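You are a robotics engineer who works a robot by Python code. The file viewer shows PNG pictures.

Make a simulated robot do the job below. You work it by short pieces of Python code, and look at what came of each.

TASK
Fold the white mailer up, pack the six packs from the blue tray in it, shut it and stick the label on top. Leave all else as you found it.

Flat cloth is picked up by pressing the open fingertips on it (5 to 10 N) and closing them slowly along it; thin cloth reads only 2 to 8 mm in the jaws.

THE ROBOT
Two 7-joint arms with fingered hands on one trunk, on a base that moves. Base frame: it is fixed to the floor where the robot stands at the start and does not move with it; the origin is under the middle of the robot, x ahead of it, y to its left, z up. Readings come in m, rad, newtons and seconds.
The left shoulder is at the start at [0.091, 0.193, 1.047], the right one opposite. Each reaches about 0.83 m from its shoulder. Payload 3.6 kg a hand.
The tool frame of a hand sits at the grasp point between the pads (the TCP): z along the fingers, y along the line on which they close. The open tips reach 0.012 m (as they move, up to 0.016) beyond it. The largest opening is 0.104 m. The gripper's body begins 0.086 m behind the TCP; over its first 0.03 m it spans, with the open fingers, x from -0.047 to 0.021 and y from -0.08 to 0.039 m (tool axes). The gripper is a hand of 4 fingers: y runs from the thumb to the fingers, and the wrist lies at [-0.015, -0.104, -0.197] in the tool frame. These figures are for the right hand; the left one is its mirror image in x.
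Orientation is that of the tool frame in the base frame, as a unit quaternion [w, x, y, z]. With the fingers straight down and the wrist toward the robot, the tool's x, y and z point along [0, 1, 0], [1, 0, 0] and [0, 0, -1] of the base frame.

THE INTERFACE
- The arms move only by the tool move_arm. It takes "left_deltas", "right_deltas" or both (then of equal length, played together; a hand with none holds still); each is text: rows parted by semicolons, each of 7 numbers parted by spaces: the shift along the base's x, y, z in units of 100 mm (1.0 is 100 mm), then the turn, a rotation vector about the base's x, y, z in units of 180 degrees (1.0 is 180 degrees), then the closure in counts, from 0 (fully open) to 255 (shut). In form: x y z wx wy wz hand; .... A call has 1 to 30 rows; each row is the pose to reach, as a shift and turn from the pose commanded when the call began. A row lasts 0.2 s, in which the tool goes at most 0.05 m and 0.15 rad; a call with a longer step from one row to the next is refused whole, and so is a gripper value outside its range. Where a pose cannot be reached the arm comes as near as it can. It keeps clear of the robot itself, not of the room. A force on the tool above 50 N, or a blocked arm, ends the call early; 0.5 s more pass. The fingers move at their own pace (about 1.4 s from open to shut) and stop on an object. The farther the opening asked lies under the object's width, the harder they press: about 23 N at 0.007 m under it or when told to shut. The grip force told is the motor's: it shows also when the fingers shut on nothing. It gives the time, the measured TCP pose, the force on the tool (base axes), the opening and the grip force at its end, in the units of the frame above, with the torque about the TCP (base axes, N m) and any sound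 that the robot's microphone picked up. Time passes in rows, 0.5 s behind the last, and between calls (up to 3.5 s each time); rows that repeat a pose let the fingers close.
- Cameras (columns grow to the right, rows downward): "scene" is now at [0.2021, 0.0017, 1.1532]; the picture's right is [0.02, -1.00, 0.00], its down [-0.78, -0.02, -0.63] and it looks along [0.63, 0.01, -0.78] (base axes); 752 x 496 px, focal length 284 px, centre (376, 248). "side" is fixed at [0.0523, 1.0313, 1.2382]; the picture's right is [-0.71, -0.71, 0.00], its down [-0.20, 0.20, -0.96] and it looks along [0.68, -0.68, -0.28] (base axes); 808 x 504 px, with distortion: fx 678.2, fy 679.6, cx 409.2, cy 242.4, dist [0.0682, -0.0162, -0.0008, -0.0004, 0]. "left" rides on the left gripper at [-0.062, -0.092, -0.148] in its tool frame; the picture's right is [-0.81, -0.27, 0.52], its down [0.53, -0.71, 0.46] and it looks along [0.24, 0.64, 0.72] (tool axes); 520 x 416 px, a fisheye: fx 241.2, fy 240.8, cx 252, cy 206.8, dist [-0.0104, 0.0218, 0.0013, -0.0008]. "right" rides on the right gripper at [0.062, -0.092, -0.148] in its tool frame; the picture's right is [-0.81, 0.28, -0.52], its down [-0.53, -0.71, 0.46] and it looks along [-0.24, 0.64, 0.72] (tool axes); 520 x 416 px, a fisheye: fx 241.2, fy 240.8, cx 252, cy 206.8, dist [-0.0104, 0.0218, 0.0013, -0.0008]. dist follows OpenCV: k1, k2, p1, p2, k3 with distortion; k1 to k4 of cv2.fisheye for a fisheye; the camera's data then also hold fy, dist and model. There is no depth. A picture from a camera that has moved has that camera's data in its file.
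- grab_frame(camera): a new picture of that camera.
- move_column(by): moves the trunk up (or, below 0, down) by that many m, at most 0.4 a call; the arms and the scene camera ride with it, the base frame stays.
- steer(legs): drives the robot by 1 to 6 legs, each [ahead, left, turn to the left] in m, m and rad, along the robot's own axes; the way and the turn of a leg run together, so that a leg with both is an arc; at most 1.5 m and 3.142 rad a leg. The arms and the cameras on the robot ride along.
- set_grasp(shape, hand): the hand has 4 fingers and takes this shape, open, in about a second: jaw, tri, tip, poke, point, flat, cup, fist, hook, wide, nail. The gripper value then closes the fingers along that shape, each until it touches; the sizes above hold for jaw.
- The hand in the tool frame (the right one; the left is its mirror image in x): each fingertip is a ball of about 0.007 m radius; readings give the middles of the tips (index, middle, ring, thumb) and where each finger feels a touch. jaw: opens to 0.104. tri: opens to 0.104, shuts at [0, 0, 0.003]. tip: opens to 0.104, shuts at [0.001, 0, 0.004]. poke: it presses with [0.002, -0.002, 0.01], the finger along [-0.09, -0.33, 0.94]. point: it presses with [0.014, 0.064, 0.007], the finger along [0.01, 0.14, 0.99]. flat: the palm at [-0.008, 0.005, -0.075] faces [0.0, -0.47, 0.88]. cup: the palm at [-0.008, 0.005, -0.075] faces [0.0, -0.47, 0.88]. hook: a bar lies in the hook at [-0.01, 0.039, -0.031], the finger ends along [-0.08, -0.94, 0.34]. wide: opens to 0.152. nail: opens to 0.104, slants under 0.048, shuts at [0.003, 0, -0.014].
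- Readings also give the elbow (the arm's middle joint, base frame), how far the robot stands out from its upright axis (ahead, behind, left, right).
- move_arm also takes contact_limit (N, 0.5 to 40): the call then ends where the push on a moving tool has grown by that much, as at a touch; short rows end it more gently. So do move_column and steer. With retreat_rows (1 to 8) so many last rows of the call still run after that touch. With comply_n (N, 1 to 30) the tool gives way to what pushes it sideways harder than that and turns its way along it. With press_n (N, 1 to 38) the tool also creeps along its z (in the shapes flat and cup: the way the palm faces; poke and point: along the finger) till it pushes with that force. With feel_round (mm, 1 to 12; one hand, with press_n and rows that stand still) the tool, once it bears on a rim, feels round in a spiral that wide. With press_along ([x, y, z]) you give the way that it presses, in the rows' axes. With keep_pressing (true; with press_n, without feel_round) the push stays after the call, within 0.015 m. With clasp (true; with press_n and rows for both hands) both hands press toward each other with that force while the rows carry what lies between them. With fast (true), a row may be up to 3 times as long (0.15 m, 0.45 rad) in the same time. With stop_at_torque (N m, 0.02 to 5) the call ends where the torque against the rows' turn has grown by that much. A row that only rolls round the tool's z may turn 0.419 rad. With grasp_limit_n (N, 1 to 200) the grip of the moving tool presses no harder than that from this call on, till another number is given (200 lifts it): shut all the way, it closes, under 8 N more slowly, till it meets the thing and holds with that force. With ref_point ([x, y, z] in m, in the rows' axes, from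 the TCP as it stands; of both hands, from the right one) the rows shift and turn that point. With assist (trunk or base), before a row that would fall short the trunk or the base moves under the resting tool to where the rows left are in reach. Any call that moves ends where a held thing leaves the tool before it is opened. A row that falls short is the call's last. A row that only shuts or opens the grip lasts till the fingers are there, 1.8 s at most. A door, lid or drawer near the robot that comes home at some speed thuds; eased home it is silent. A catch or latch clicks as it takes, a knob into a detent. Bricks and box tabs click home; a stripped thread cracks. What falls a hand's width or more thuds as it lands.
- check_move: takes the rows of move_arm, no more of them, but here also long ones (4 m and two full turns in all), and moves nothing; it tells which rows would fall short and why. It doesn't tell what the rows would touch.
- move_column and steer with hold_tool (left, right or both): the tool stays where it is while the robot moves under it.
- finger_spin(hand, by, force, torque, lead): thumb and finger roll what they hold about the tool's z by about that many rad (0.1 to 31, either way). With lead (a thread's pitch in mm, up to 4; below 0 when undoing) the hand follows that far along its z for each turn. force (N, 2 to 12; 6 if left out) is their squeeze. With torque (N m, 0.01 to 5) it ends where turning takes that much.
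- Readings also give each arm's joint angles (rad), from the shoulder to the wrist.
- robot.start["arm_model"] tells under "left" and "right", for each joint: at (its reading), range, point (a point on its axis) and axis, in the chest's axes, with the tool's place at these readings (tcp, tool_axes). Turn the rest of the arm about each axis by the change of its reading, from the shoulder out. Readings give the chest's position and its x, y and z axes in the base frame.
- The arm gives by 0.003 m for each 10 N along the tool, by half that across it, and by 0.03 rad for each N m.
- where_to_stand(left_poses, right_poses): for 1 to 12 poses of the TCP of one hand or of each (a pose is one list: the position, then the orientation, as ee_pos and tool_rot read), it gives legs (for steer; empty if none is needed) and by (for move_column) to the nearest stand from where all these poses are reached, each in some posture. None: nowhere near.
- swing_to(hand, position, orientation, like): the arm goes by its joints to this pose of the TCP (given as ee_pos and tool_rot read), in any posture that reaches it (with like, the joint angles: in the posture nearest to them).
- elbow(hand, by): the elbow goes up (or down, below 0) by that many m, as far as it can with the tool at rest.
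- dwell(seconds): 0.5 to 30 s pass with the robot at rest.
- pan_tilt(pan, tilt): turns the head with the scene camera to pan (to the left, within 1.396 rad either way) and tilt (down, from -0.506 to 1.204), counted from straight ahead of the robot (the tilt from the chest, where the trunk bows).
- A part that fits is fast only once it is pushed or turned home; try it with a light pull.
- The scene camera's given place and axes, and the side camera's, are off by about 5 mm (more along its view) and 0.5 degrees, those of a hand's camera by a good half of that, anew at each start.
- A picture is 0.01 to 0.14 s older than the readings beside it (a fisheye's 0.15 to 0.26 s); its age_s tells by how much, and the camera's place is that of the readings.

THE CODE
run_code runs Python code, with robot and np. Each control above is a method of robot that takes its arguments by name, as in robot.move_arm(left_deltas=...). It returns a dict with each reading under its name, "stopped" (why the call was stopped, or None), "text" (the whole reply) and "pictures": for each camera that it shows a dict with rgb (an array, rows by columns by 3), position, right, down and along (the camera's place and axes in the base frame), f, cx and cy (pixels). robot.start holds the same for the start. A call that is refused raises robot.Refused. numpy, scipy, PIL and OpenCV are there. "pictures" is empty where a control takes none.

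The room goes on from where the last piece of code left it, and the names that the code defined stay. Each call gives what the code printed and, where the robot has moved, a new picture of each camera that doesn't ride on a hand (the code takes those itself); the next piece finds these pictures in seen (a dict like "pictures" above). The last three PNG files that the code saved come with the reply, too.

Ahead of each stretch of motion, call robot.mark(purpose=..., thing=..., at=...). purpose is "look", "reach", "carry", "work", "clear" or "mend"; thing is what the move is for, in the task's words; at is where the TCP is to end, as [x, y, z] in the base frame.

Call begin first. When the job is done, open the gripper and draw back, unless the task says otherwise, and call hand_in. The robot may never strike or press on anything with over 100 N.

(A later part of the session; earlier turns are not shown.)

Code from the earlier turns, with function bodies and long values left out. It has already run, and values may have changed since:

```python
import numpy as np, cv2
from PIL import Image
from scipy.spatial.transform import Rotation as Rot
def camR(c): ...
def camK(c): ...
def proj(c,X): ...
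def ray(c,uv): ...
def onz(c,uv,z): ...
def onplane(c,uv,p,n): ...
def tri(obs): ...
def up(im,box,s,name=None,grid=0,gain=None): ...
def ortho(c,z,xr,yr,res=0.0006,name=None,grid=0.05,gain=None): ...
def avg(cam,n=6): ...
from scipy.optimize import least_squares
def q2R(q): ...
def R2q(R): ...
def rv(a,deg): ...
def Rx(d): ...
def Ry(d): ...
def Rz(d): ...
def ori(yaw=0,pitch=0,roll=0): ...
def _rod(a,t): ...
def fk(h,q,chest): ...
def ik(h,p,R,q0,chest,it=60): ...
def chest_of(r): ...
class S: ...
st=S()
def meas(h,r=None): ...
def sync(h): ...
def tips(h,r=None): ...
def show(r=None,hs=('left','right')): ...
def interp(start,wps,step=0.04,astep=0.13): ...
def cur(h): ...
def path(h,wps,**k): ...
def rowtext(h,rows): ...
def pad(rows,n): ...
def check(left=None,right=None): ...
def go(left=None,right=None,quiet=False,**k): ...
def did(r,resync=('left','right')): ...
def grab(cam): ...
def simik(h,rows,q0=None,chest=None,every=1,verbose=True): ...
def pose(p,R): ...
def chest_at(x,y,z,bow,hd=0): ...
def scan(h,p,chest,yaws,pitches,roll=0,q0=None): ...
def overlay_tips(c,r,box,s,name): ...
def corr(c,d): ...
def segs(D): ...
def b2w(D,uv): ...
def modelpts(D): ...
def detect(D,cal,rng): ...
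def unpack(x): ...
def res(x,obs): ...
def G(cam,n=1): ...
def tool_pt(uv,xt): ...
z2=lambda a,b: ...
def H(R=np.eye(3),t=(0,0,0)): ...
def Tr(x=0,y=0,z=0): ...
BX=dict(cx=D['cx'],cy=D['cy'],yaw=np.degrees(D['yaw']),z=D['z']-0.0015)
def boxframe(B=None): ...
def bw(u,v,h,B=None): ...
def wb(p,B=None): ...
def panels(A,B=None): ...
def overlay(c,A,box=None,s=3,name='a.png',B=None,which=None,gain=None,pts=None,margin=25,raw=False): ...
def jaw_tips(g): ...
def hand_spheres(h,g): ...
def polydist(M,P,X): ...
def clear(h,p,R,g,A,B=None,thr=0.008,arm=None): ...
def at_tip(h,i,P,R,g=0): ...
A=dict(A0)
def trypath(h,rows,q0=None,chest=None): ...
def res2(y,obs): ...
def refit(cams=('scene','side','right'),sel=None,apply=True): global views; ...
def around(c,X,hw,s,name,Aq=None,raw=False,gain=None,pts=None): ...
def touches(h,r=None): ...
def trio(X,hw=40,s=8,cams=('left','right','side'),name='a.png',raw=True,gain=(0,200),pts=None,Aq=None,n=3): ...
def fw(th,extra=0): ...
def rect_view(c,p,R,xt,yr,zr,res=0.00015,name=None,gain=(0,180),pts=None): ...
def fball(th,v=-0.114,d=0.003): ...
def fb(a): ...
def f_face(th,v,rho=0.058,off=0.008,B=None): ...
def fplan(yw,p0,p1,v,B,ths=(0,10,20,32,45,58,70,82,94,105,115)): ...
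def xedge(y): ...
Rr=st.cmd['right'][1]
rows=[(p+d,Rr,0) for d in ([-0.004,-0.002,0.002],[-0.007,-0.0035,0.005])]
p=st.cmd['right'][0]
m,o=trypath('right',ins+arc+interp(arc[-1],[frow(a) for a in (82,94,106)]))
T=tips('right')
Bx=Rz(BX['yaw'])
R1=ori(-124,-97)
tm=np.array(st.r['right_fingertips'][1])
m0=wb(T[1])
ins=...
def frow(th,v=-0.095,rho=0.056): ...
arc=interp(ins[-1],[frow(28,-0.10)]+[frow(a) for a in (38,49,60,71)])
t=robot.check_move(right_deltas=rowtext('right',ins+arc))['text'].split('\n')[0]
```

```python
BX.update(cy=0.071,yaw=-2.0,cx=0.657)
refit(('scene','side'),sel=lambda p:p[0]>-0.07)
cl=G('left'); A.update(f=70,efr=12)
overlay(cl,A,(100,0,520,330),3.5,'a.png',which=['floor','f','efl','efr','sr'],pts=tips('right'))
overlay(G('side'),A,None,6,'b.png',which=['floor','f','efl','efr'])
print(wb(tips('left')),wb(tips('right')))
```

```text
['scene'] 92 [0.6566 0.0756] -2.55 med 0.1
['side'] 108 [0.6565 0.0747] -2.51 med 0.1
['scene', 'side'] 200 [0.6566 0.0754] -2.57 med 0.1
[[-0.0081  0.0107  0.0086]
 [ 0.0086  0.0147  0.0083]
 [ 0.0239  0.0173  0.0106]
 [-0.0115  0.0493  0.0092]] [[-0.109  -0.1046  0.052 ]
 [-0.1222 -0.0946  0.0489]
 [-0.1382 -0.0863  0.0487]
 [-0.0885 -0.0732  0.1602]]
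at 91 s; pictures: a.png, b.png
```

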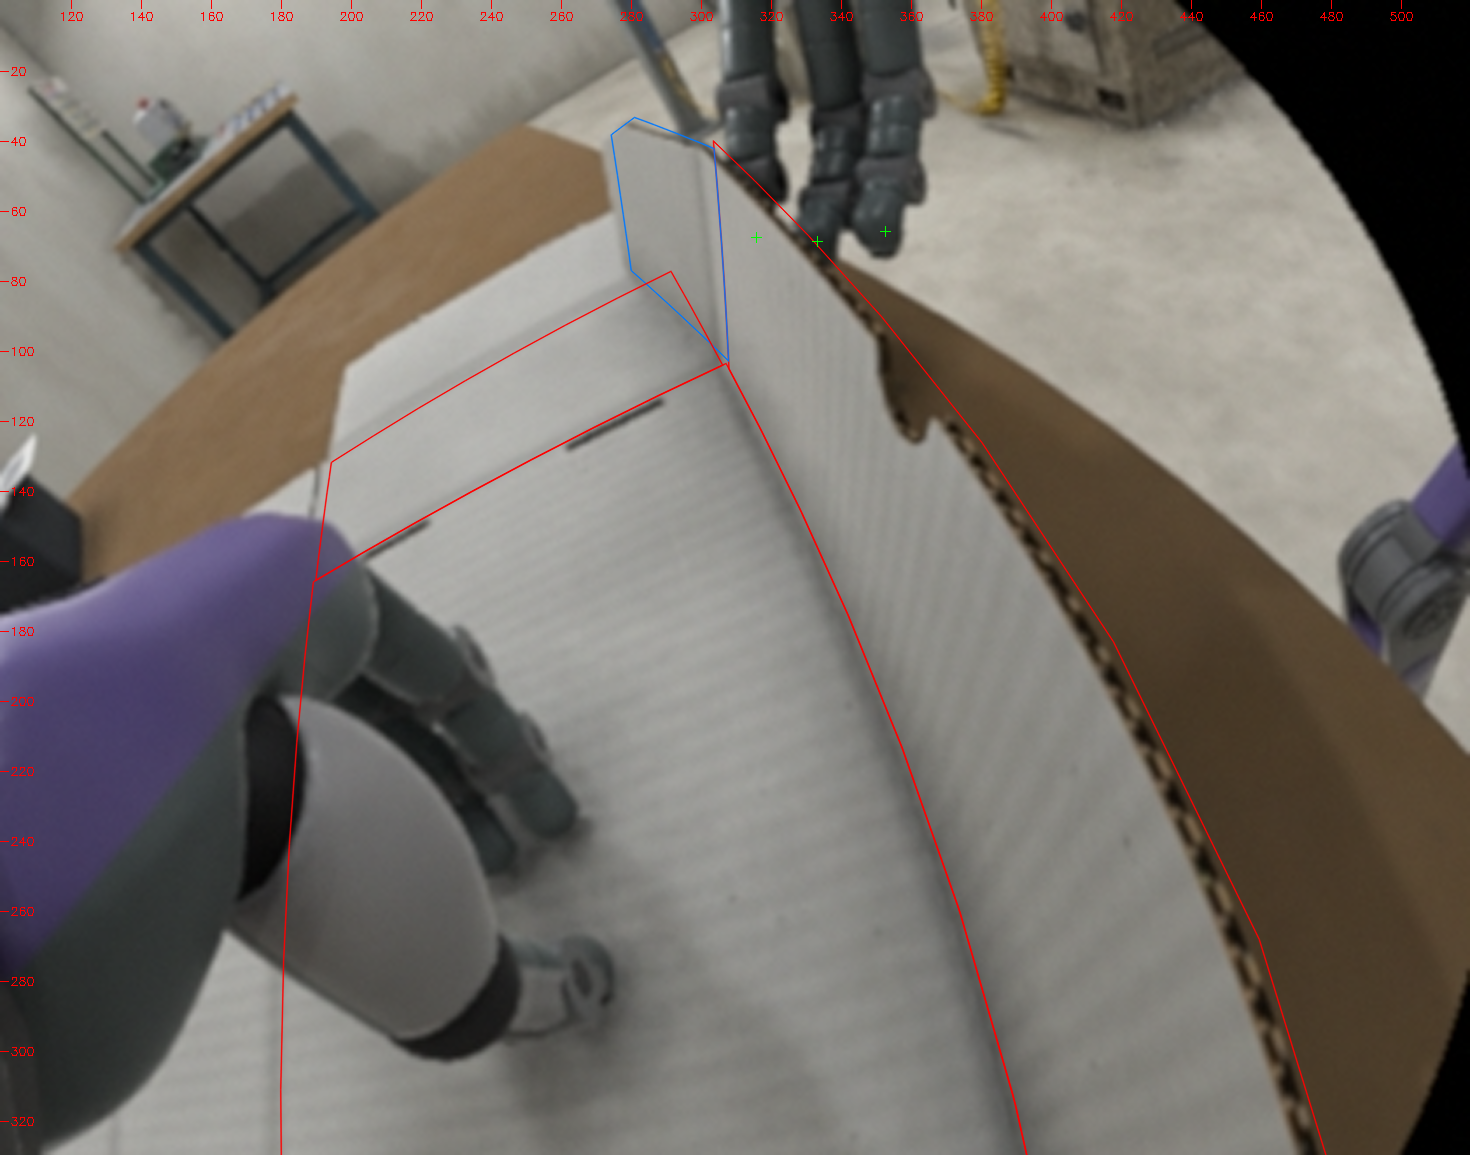

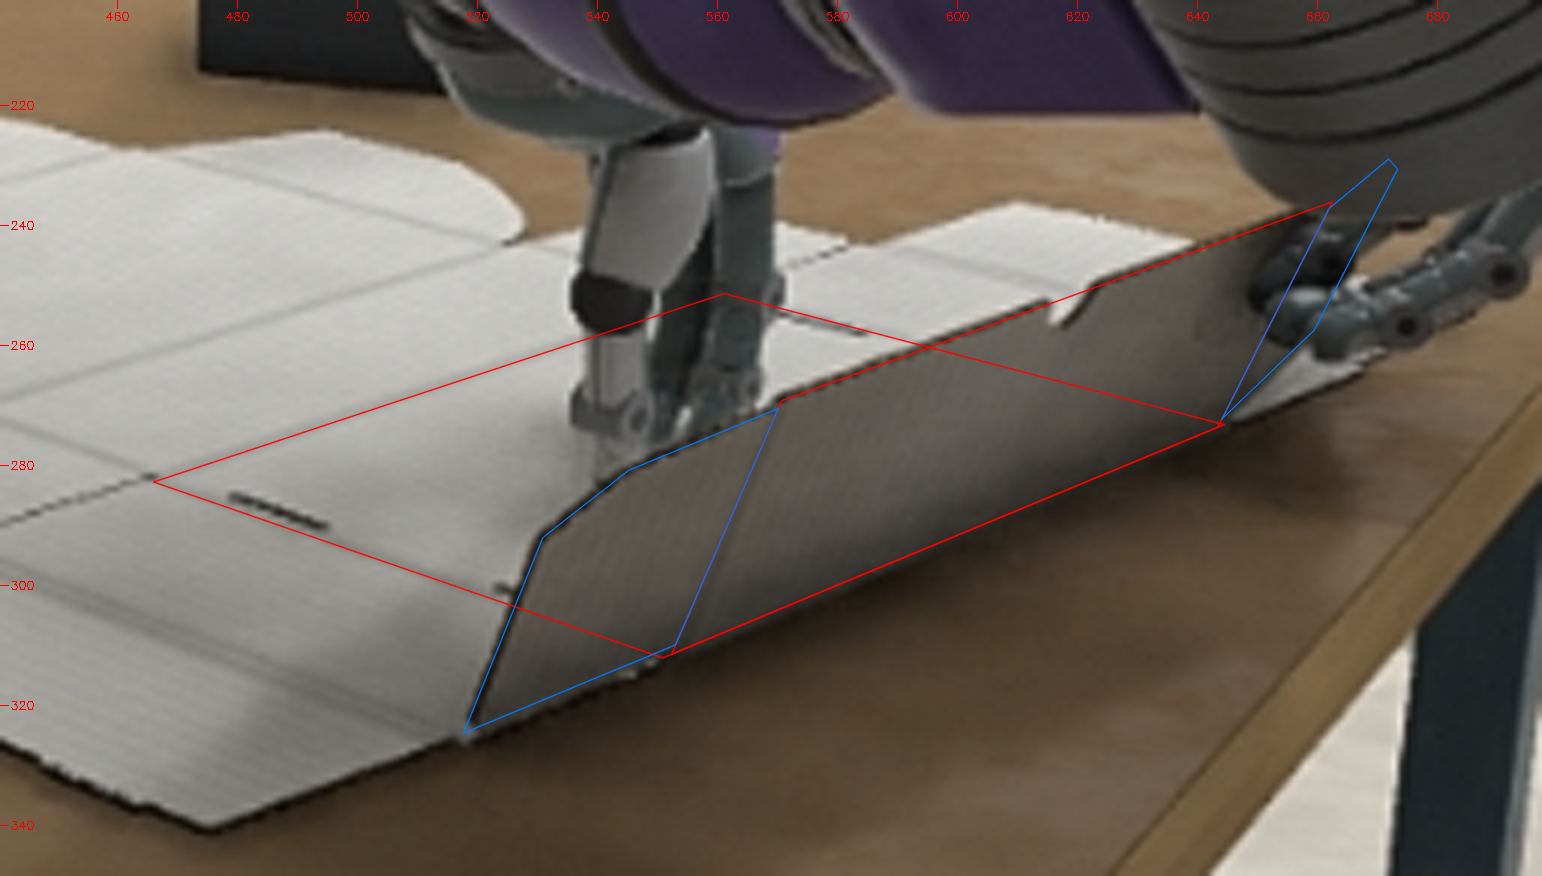

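```python
robot.mark(purpose='work',thing='front wall of the mailer',at=[0.60,0.0,0.96])
go(left=[cur('left')]*4,press_n=28,keep_pressing=True,quiet=True)
def frow(th,v=-0.103,rho=0.060,off=0.0035):
    R=ori(-136,-97+42*min(1,max(0,th-20)/80)); return (at_tip('right',0,f_face(th,v,rho,off),R),R,0)
arc=interp(cur('right'),[frow(a) for a in (80,89,98,106,112)])
go(right=arc+[arc[-1]]*2)
print(wb(tips('right'))[0],touches('right'))
Pa={c:G(c) for c in ('side',)}
A.update(f=110)
overlay(Pa['side'],A,None,6,'b.png',which=['floor','f','efl','efr'])
```

```text
t 93.8 stopped: None
  right p [0.5991 0.0014 0.9601] F [-7.6, -1.5, 1.3] T [-0.1, 0.43, -0.16] w 0.0979 gf 0.0 q [1.408, 0.543, -1.033, 1.756, -2.077, 1.56, 0.243]
  extra {'left_mean force': [0.31, -1.76, 29.31], 'left_still pressing with': 28, 'left_touch': [[-0.0102, 0.0212, 0.0121], [0.0084, 0.0201, 0.0122], None, [-0.003, -0.0277, 0.0129]], 'right_mean force': [-7.65, -1.36, 0.72], 'right_touch': [[0.0095, 0.0577, 0.0065], None, None, None], "right joints allow a turn about the tool's z of": [3.142, -1.222]}
[-0.0715 -0.1034  0.059 ] {'index': (array([-0.0669, -0.1033,  0.0573]), array([ 0.0046, -0.0001, -0.0017]))}
at 94 s; pictures: scene, side, b.png
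```

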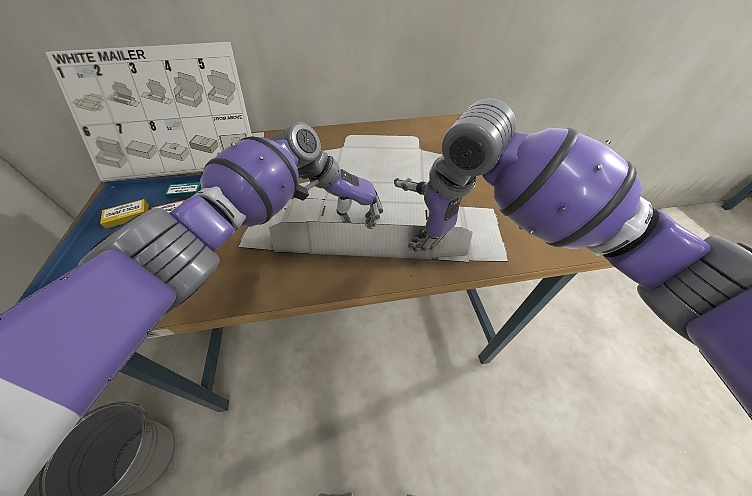

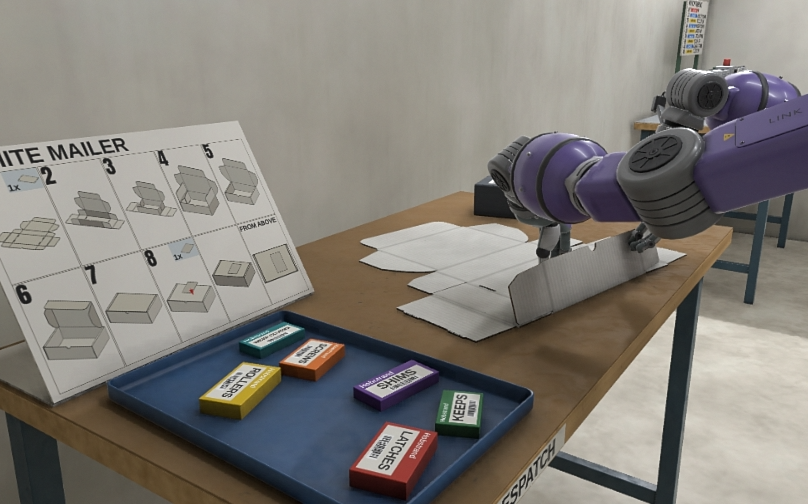

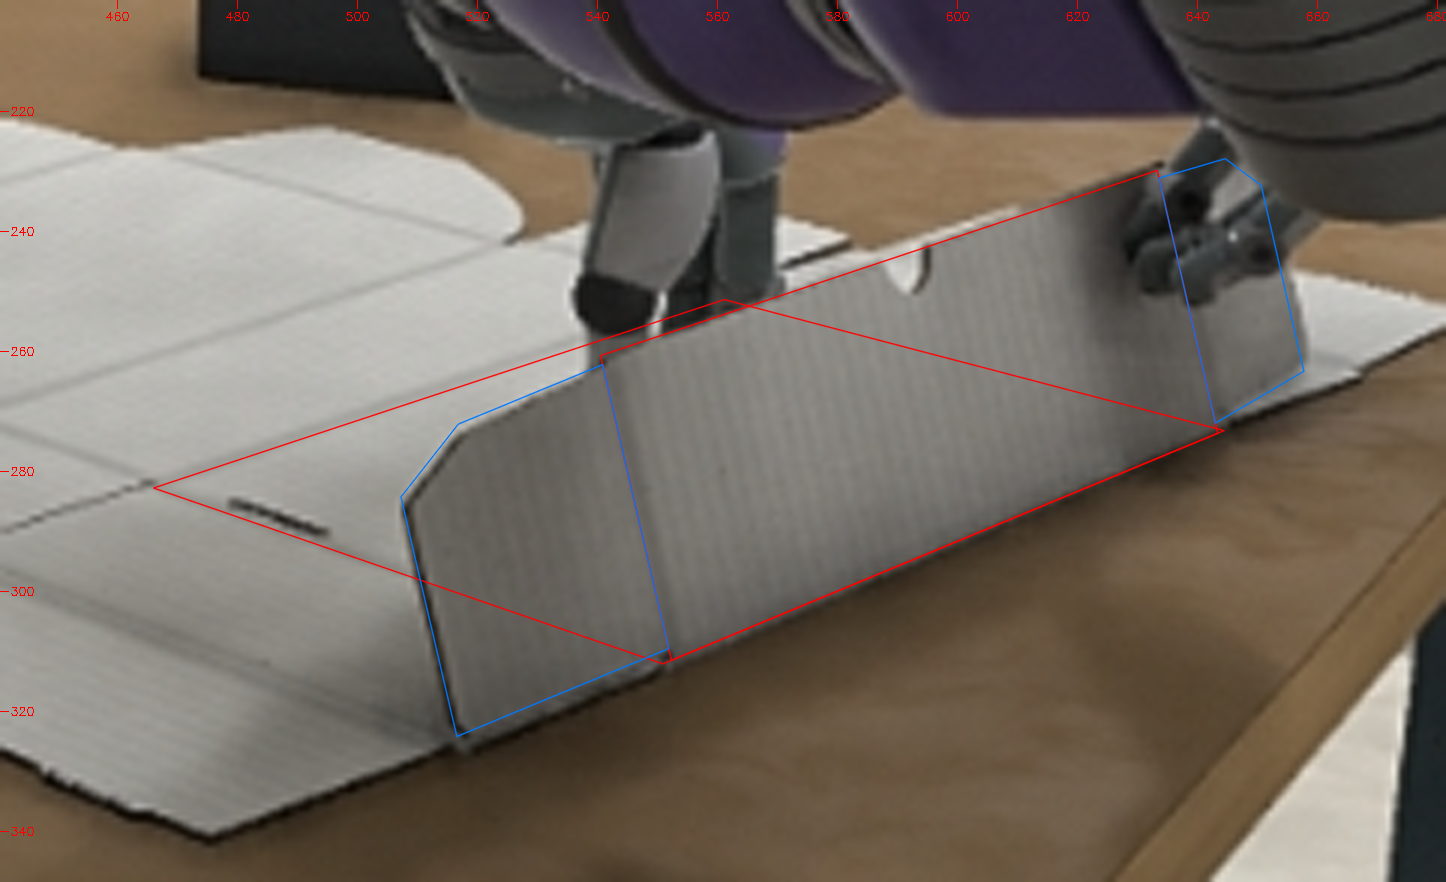

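```python
robot.mark(purpose='clear',thing='front wall of the mailer',at=[0.56,0.0,0.96])
R_=st.cmd['right'][1]
rows=[(at_tip('right',0,f_face(a,-0.103,0.060,0.008),R_),R_,0) for a in (98,86,76)]
go(right=rows+[rows[-1]]*2)
print(wb(tips('right'))[0],touches('right'))
def fitangle(key,obs,A=A,B=None,lo=None,hi=None):
    "obs: list of (cam, panel, vertex index, uv)"
    keys=key if isinstance(key,(list,tuple)) else [key]
    def f(v):
        Pn=panels({**A,**dict(zip(keys,v))},B); return np.concatenate([proj(c,Pn[k][2][i])[0]-uv for c,k,i,uv in obs])
    s=least_squares(f,[A[k]+0.1 for k in keys]); print(dict(zip(keys,s.x.round(1))),s.fun.round(1)); return s.x
Pa={c:G(c) for c in ('side','scene')}
A.update(f=84)
overlay(Pa['side'],A,None,6,'b.png',which=['floor','f','efl','efr'])
```

```text
t 96.8 stopped: None
  right p [0.5638 0.0036 0.9595] F [-1.8, 1.1, 0.8] T [0.02, 0.09, -0.02] w 0.0987 gf 0.0 q [1.354, 0.592, -1.033, 1.923, -2.108, 1.578, 0.346]
  extra {'left_mean force': [0.11, 4.33, 28.09], 'left_still pressing with': 28, 'left_touch': [[-0.0096, 0.0192, 0.0121], [0.0097, 0.0177, 0.0113], None, [-0.0043, -0.0242, 0.0128]], 'right_mean force': [-1.43, -0.44, -0.05], 'right_touch': [[0.0115, 0.0489, -0.0099], None, None, None], "right joints allow a turn about the tool's z of": [3.142, -1.222]}
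[-0.1091 -0.1034  0.0561] {'index': (array([-0.1061, -0.1099,  0.073 ]), array([ 0.0027, -0.0066,  0.0169]))}
at 97 s; pictures: scene, side, b.png
```

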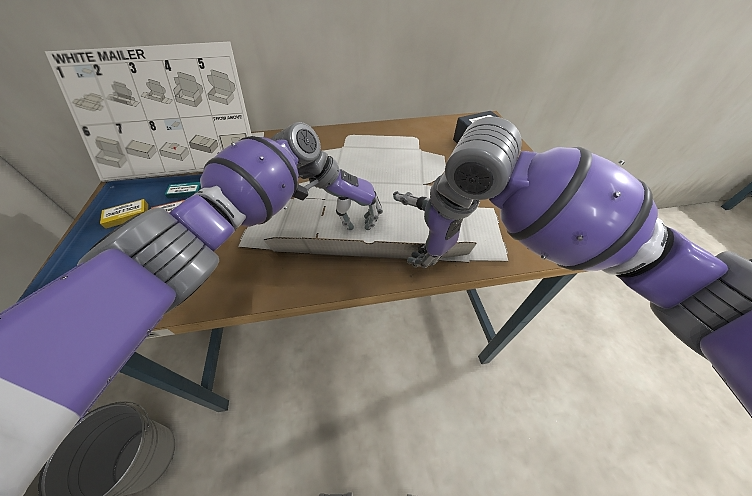

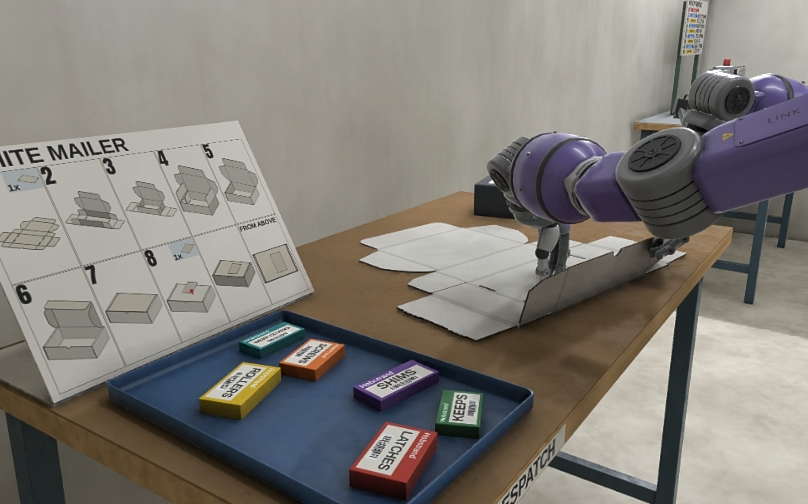

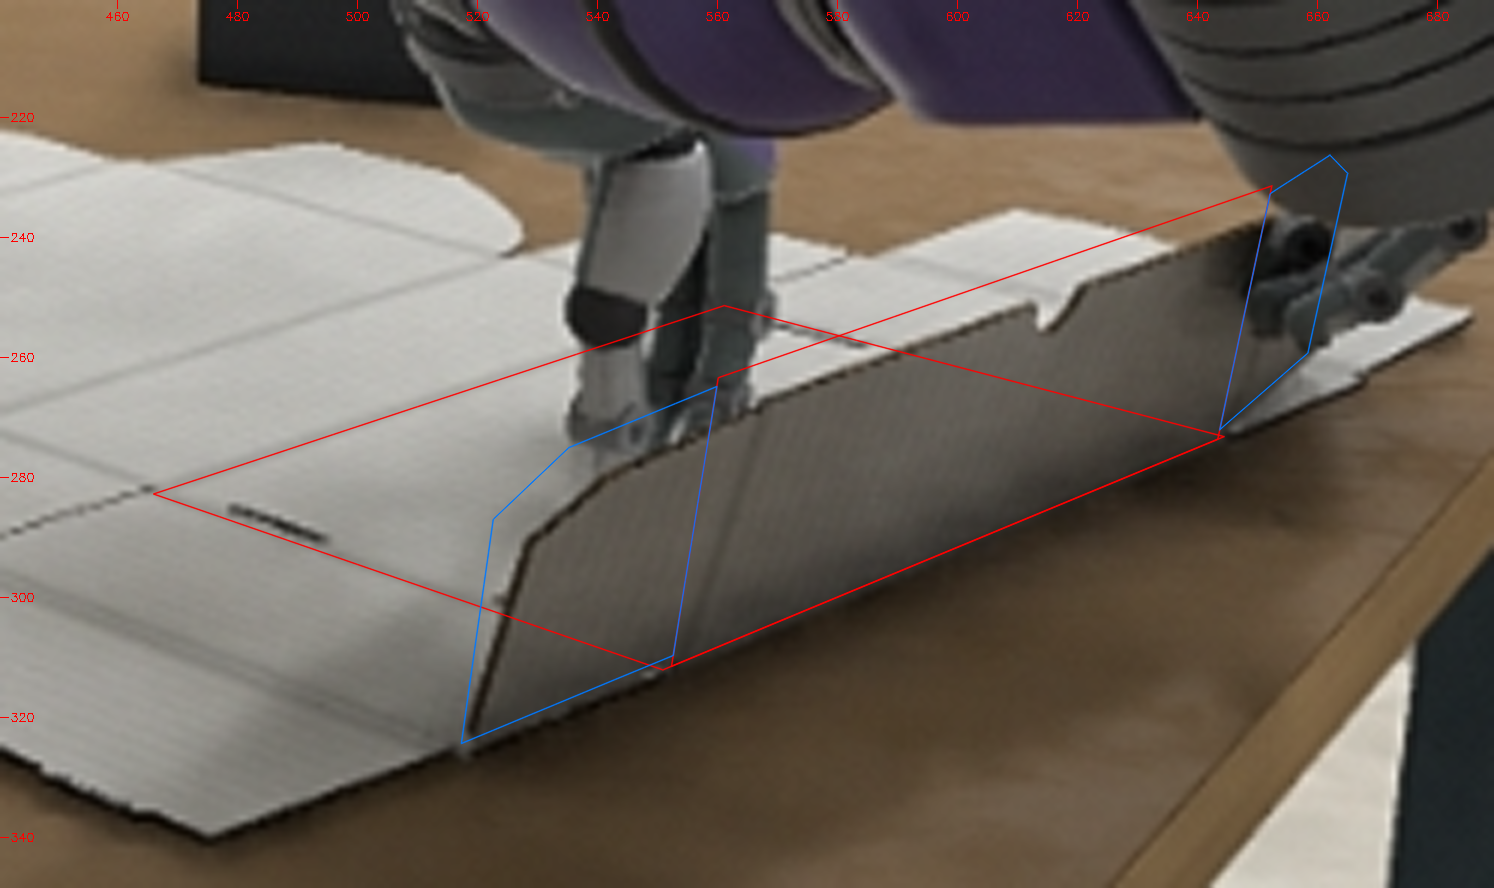

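```python
rows=[(at_tip('right',0,f_face(a,-0.103,0.060,0.008),R_)+[-0.004*i,0,0],R_,0) for i,a in enumerate((66,56))]
go(right=rows+[rows[-1]]*2)
print(wb(tips('right'))[0],touches('right'))
Pa={c:G(c) for c in ('side','scene')}
A.update(f=60)
overlay(Pa['side'],A,None,6,'b.png',which=['floor','f','efl','efr'])
```

```text
t 98.2 stopped: None
  right p [0.5421 0.0042 0.9458] F [-0.1, 1.4, -0.3] T [-0.02, 0.03, 0.0] w 0.0981 gf 0.1 q [1.309, 0.618, -1.051, 2.002, -2.145, 1.569, 0.391]
  extra {'left_mean force': [-0.56, 4.03, 28.82], 'left_still pressing with': 28, 'left_touch': [[-0.0096, 0.022, 0.0123], [0.011, 0.0176, 0.0122], None, [-0.0043, -0.0243, 0.0116]], 'right_mean force': [-0.21, 0.04, -0.12], "right joints allow a turn about the tool's z of": [3.142, -1.047]}
[-0.1279 -0.1024  0.0443] {}
at 99 s; pictures: scene, side, b.png
```

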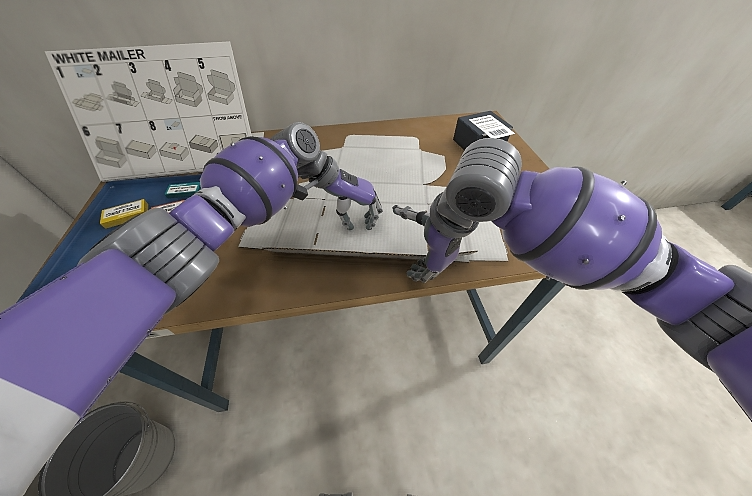

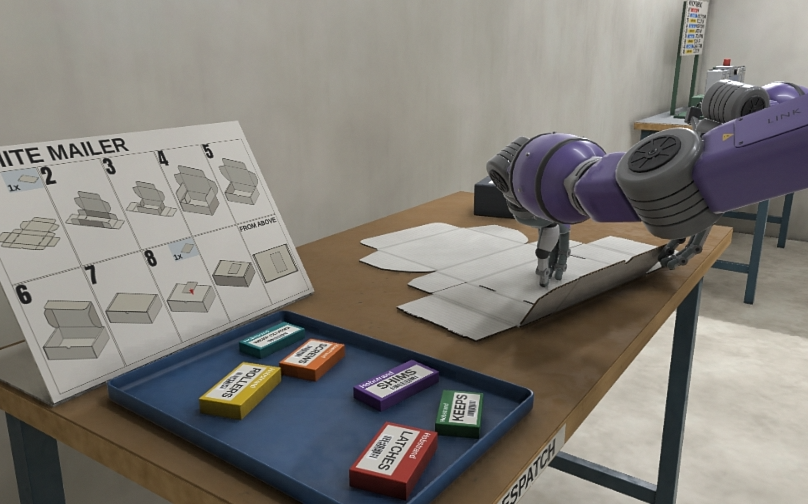

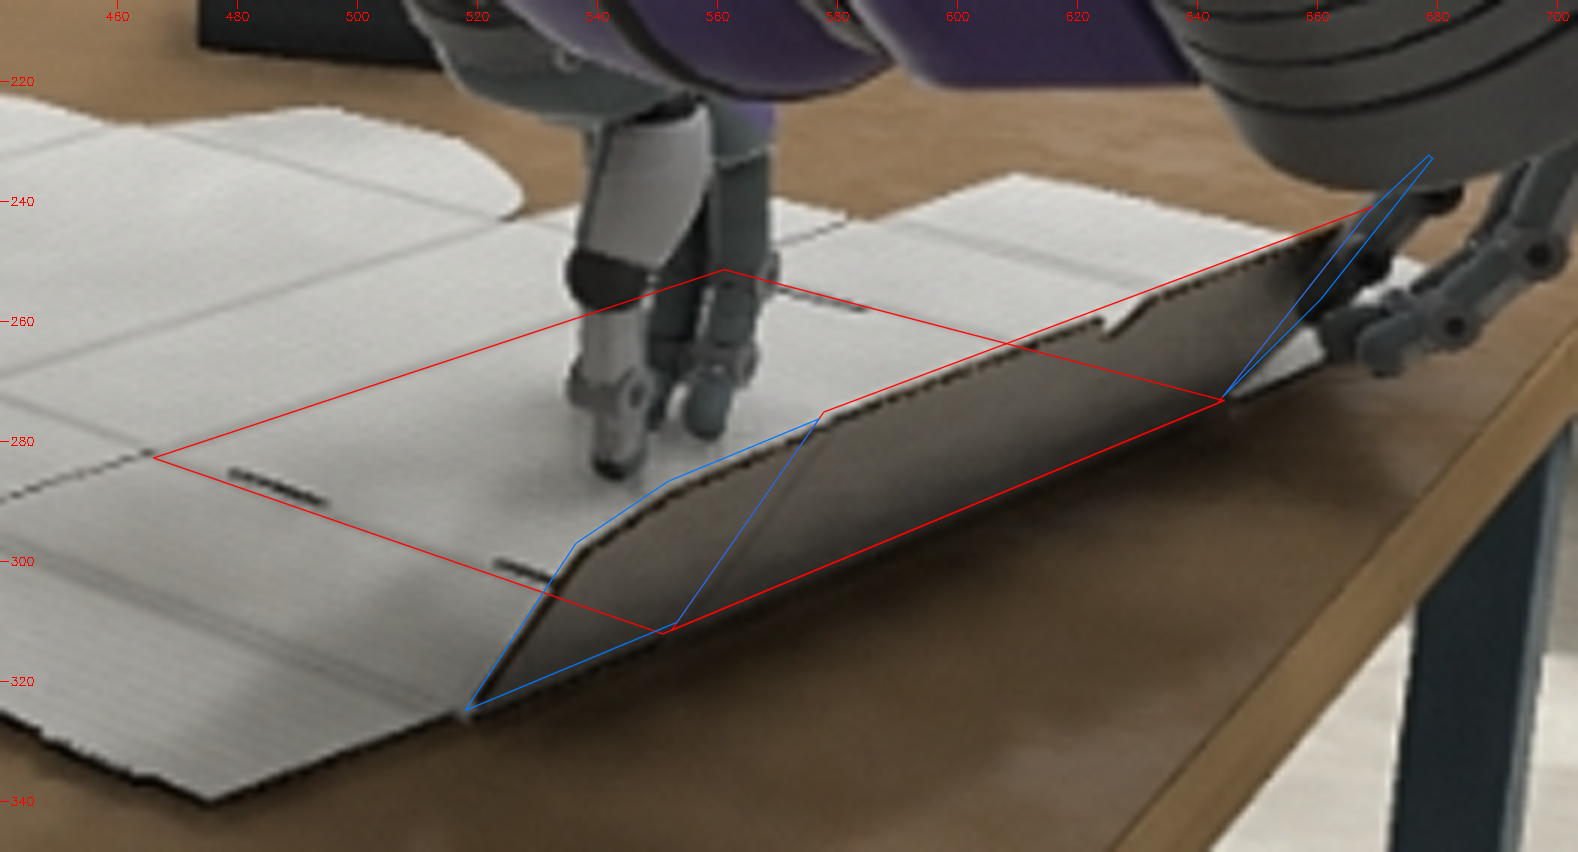

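```python
def handgap(Lp,Rp):
    a,na=hand_spheres('left',Lp[2]); b,nb=hand_spheres('right',Rp[2]); X=Lp[0]+a[:,:3]@Lp[1].T; Y=Rp[0]+b[:,:3]@Rp[1].T
    d=np.linalg.norm(X[:,None]-Y[None],axis=2)-a[:,3][:,None]-b[:,3][None]; i,j=np.unravel_index(d.argmin(),d.shape); return round(d.min(),3),na[i],nb[j]
o1=up(Pa['side']['rgb'],(500,230,690,335),6); o2=up(G('side')['rgb'],(500,230,690,335),6)
print('diff',np.abs(cv2.GaussianBlur(o1,(0,0),5).astype(int)-cv2.GaussianBlur(o2,(0,0),5)).max())
RL=ori(-82,0,0); pL=bw(0.027,0.06,0.0175)
def frow2(th,v=-0.085,rho=0.061,off=0.005):
    R=ori(-136,-60); return (at_tip('right',0,f_face(th,v,rho,off),R),R,0)
ths=(56,70,85,100,113,126,139,151,162,171)
arc=path('right',[frow2(56,-0.09,0.06,0.016)]+[frow2(a) for a in ths[1:]])
for a in (100,139,171): print(a,handgap((pL,RL,190),frow2(a)),'| L:',clear('left',pL-[0,0,.004],RL,190,{**A,'f':a,'efr':0},thr=0.012),'| R:',clear('right',*frow2(a),{**A,'f':a,'efr':0},thr=0.004))
Lrows=path('left',[(st.cmd['left'][0]+[0.003,0.003,.014],None,190,1),(pL+[0,0,.005],RL,190,2),(pL,RL,190,1)])
print(trypath('right',arc)[0]); check(Lrows,arc);
```

```text
diff 105
100 (np.float64(0.096), 'palm', 'thumb') | L: index/floor:1 middle/floor:1 ring/floor:5 thumb/floor:2 index/table:4 middle/table:4 ring/table:8 thumb/table:5 | R: index/f:-4
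139 (np.float64(0.069), 'palm', 'thumb') | L: index/floor:1 middle/floor:1 ring/floor:5 thumb/floor:2 index/table:4 middle/table:4 ring/table:8 thumb/table:5 | R: index/f:-3 middle/f:4
171 (np.float64(0.055), 'palm', 'thumb') | L: index/floor:1 middle/floor:1 ring/floor:5 thumb/floor:2 index/table:4 middle/table:4 ring/table:8 thumb/table:5 | R: index/f:-4 middle/f:-2 ring/f:2
err 0.000 0.0 margin [1.5  0.93 1.34 0.45 0.66 0.53 2.58] elb [ 0.36 -0.28  1.1 ]
check: every row is in reach
left fingertips at the last pose, as now bent (base frame): [[0.681, 0.117, 0.848], [0.699, 0.12, 0.849], [0.714, 0.121, 0.852], [0.681, 0.159, 0.85]]
right fingertips at the last pose, as now bent (base frame): [[0.627, -0.008, 0.866], [0.616, 0.005, 0.865], [0.601, 0.014, 0.866], [0.664, 0.036, 0.968]]
at 99 s; pictures: scene, side
```

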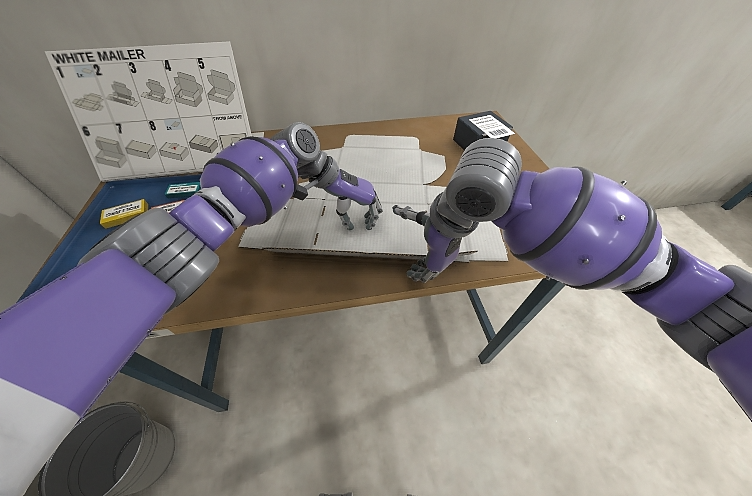

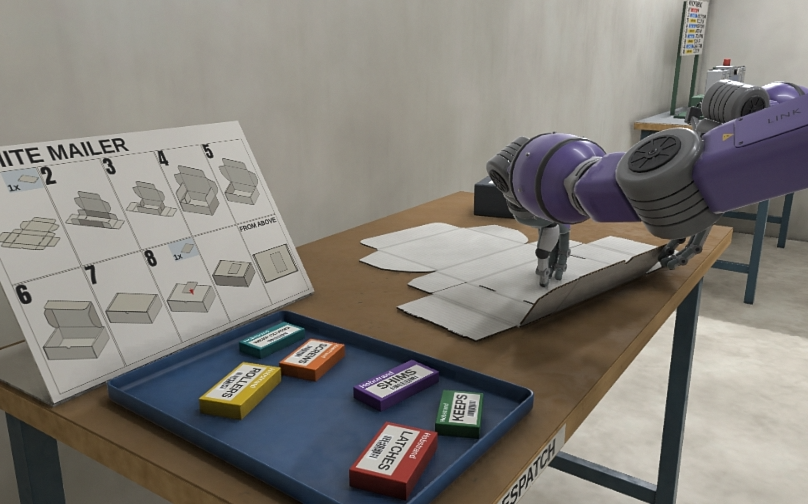

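```python
r=robot.dwell(seconds=3); st.r=r
c3=G('side')
Image.fromarray(np.hstack([overlay(c,{**A,'f':58},(505,255,600,335),6,None,which=['f','efl']) for c in (Pa['side'],c3)]+[o2[150:630,30:600]])).save('a.png')
```

```text
at 103 s; pictures: scene, side, a.png
```

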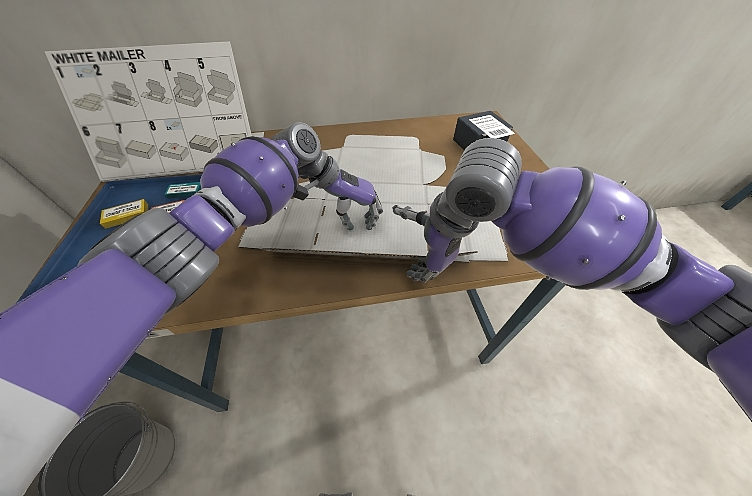

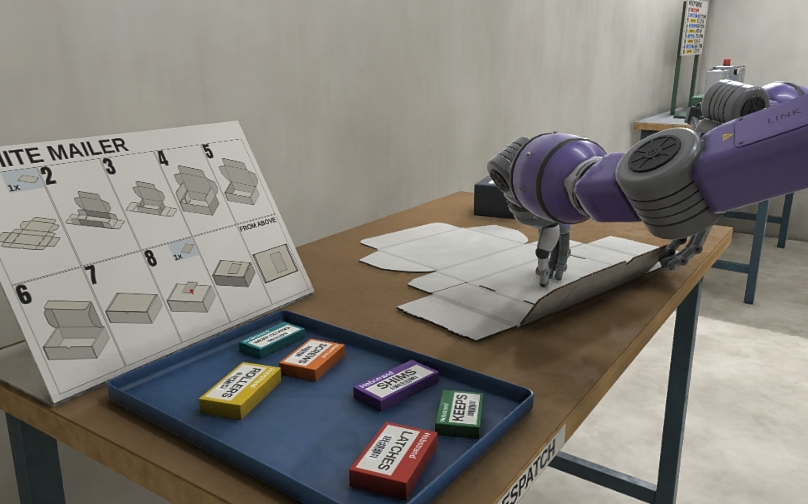

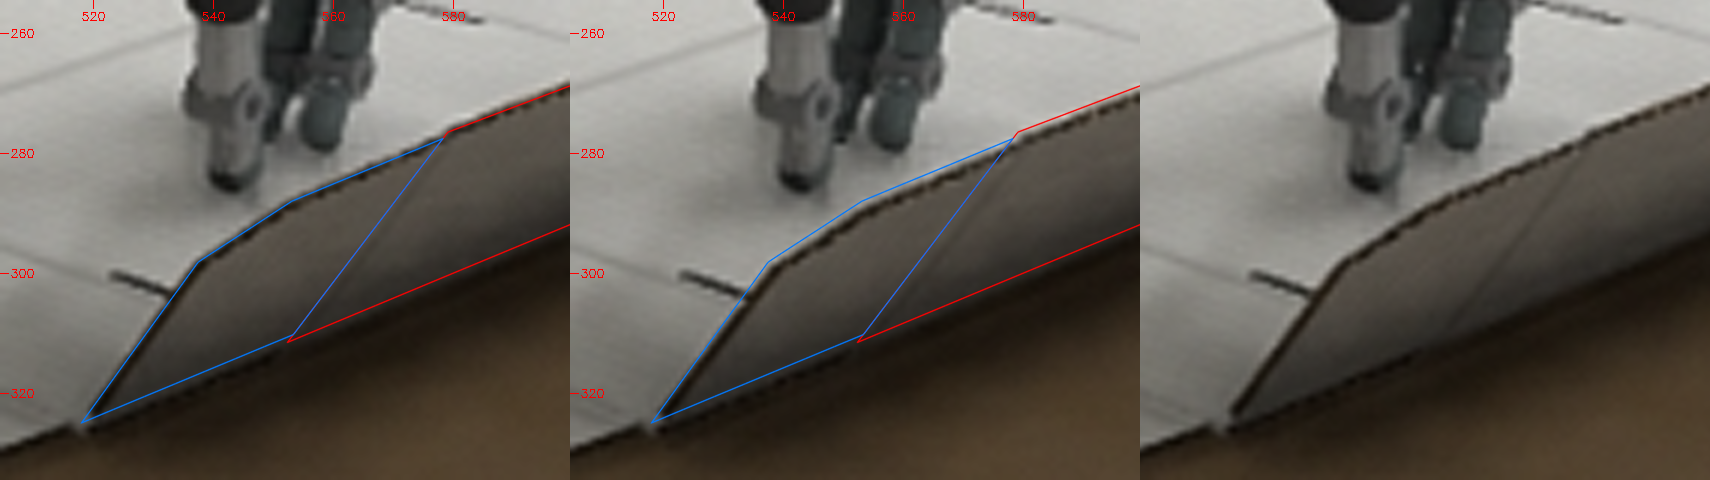

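```python
print(touches('right'))
robot.mark(purpose='work',thing='front wall of the mailer',at=[float(v) for v in arc[-1][0]])
go(left=Lrows,right=arc[:1],quiet=True)
go(left=[cur('left')]*6,press_n=28,keep_pressing=True,quiet=True)
go(right=arc[1:]+[arc[-1]]*3,contact_limit=None) if False else go(right=arc[1:]+[arc[-1]]*3)
print(wb(tips('right'))[0],touches('right'))
for i in range(3):
    r=robot.dwell(seconds=1.5); st.r=r; print(r['time'],r.get('right_mean force'),r['right_contact_force'],touches('right'))
A.update(f=165,efr=3)
overlay(G('side'),A,None,6,'b.png',which=['floor','f','efl','efr'])
```

```text
{}
t 110.1 stopped: None
  right p [0.6348 0.0121 0.9343] F [-22.5, -4.2, 38.7] T [-0.89, 1.47, -0.33] w 0.0921 gf 0.0 q [1.388, 0.476, -1.04, 1.585, -2.135, 1.424, 0.152]
  extra {'left_mean force': [8.55, -0.15, 24.65], 'left_still pressing with': 28, 'left_touch': [[-0.0121, 0.0221, 0.0118], [0.0073, 0.0208, 0.0119], None, [-0.0004, -0.0281, 0.0124]], 'right_mean force': [-23.99, -7.82, 37.53], 'right_touch': [[0.0073, 0.0528, 0.0105], [-0.007, 0.0617, 0.011], None, None], "right joints allow a turn about the tool's z of": [6.283, -1.047]}
[-0.0327 -0.0833  0.0392] {'index': (array([-0.027 , -0.0828,  0.0319]), array([ 0.0057,  0.0002, -0.0073])), 'middle': (array([-0.0403, -0.0759,  0.0242]), array([ 0.0055,  0.    , -0.0066]))}
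111.9 [-22.08, -5.45, 29.92] [-18.8, -6.4, 25.9] {'index': (array([-0.02  , -0.0844,  0.0305]), array([ 0.0047,  0.0002, -0.0059])), 'middle': (array([-0.0376, -0.0752,  0.0191]), array([ 0.0065,  0.0016, -0.0065]))}
113.8 [-17.02, -7.75, 26.43] [-14.9, -7.5, 27.2] {'index': (array([-0.0204, -0.0841,  0.0313]), array([ 0.0044, -0.0002, -0.0062])), 'middle': (array([-0.0377, -0.0768,  0.0195]), array([ 0.0062,  0.0008, -0.0074]))}
115.6 [-16.24, -6.73, 26.77] [-16.1, -5.9, 25.7] {'index': (array([-0.0221, -0.0835,  0.0296]), array([ 0.0045, -0.0005, -0.0063])), 'middle': (array([-0.0376, -0.077 ,  0.0192]), array([ 0.0058, -0.0004, -0.0065]))}
at 116 s; pictures: scene, side, b.png
```

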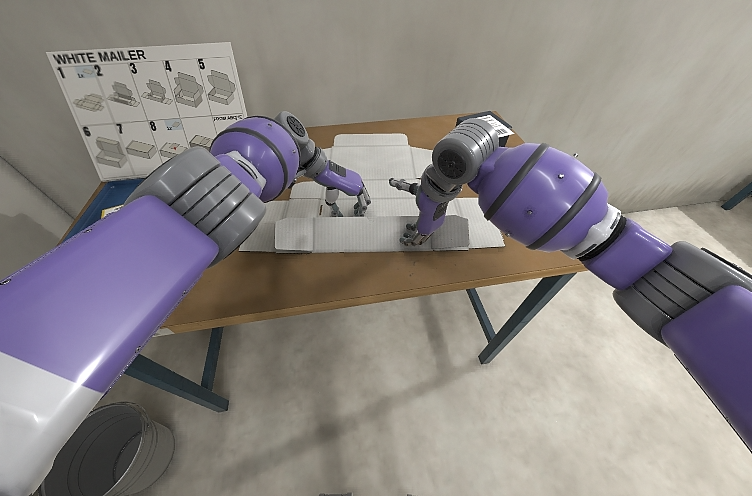

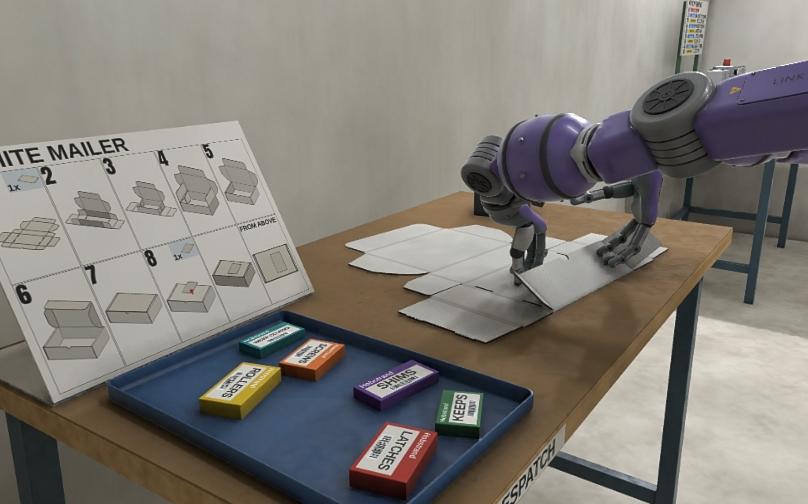

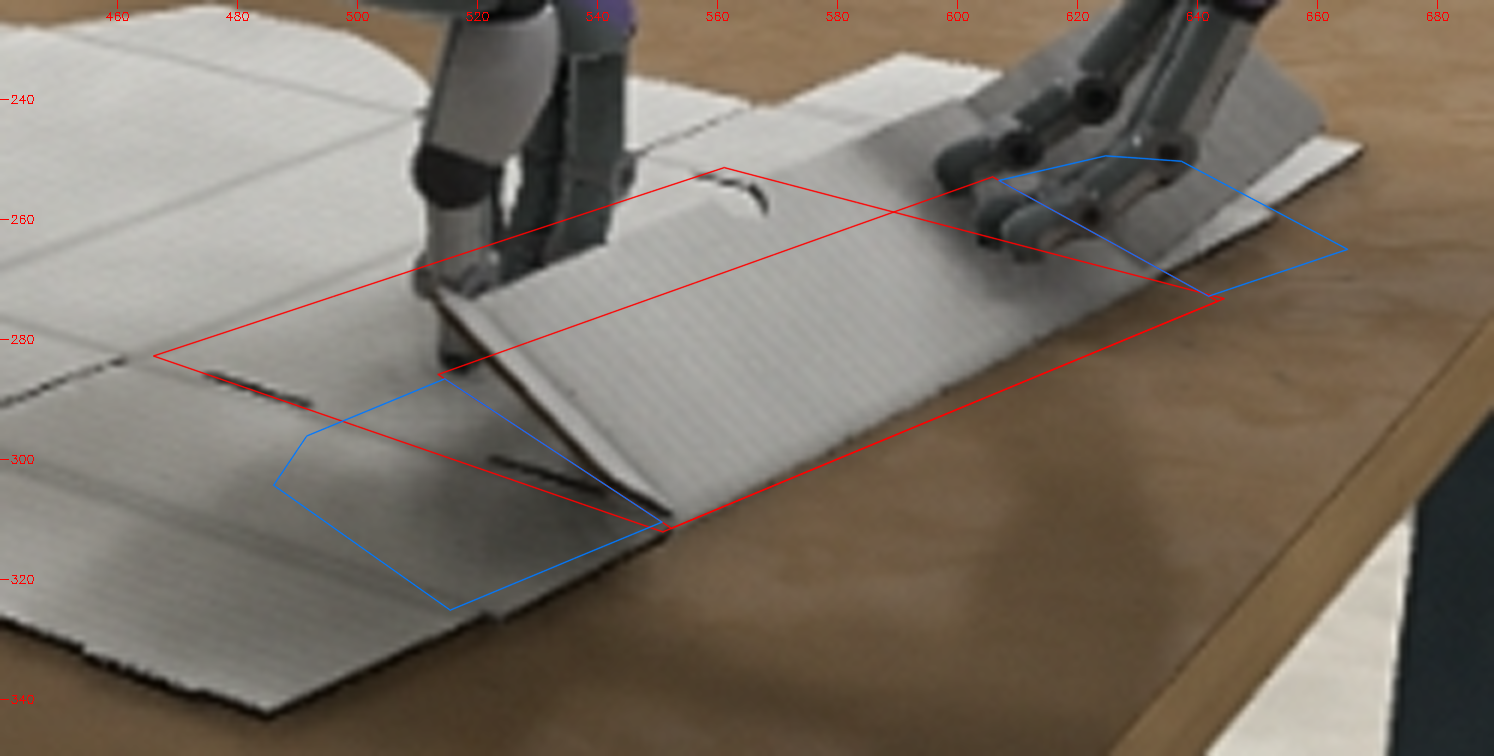

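```python
robot.mark(purpose='clear',thing='front wall of the mailer',at=[0.55,0.0,0.97])
rows=[frow2(a,-0.085,0.061,o) for a,o in ((158,.005),(145,.006),(130,.006),(115,.006),(100,.007),(87,.008),(76,.010))]
go(right=rows+[rows[-1]]*2)
print(touches('right'))
BX.update(cx=0.665,cy=0.075,yaw=2.0)
refit(('scene','side'),sel=lambda p:p[0]>-0.07)
A.update(f=80,efr=-10,efl=-10)
overlay(G('side'),A,None,6,'b.png',which=['floor','f','efl','efr'])
overlay(G('scene'),A,None,5,'a.png',which=['floor','f','efl','efr','sl','sr'])
```

```text
t 119.4 stopped: None
  right p [0.556  0.0179 0.9614] F [-0.2, 0.2, 0.6] T [0.04, -0.02, 0.01] w 0.0969 gf 0.0 q [1.332, 0.609, -1.051, 1.991, -2.164, 1.499, 0.394]
  extra {'left_mean force': [-0.81, -0.91, 27.96], 'left_still pressing with': 28, 'left_touch': [[-0.01, 0.022, 0.0118], None, None, [-0.005, -0.025, 0.0117]], 'right_mean force': [0.36, 0.24, 0.11], "right joints allow a turn about the tool's z of": [6.109, -1.047]}
{}
['scene'] 84 [0.6692 0.0782] 2.45 med 0.1
['side'] 112 [0.6693 0.0774] 2.42 med 0.1
['scene', 'side'] 197 [0.6693 0.0778] 2.48 med 0.1
at 125 s; pictures: scene, side, b.png, a.png
```

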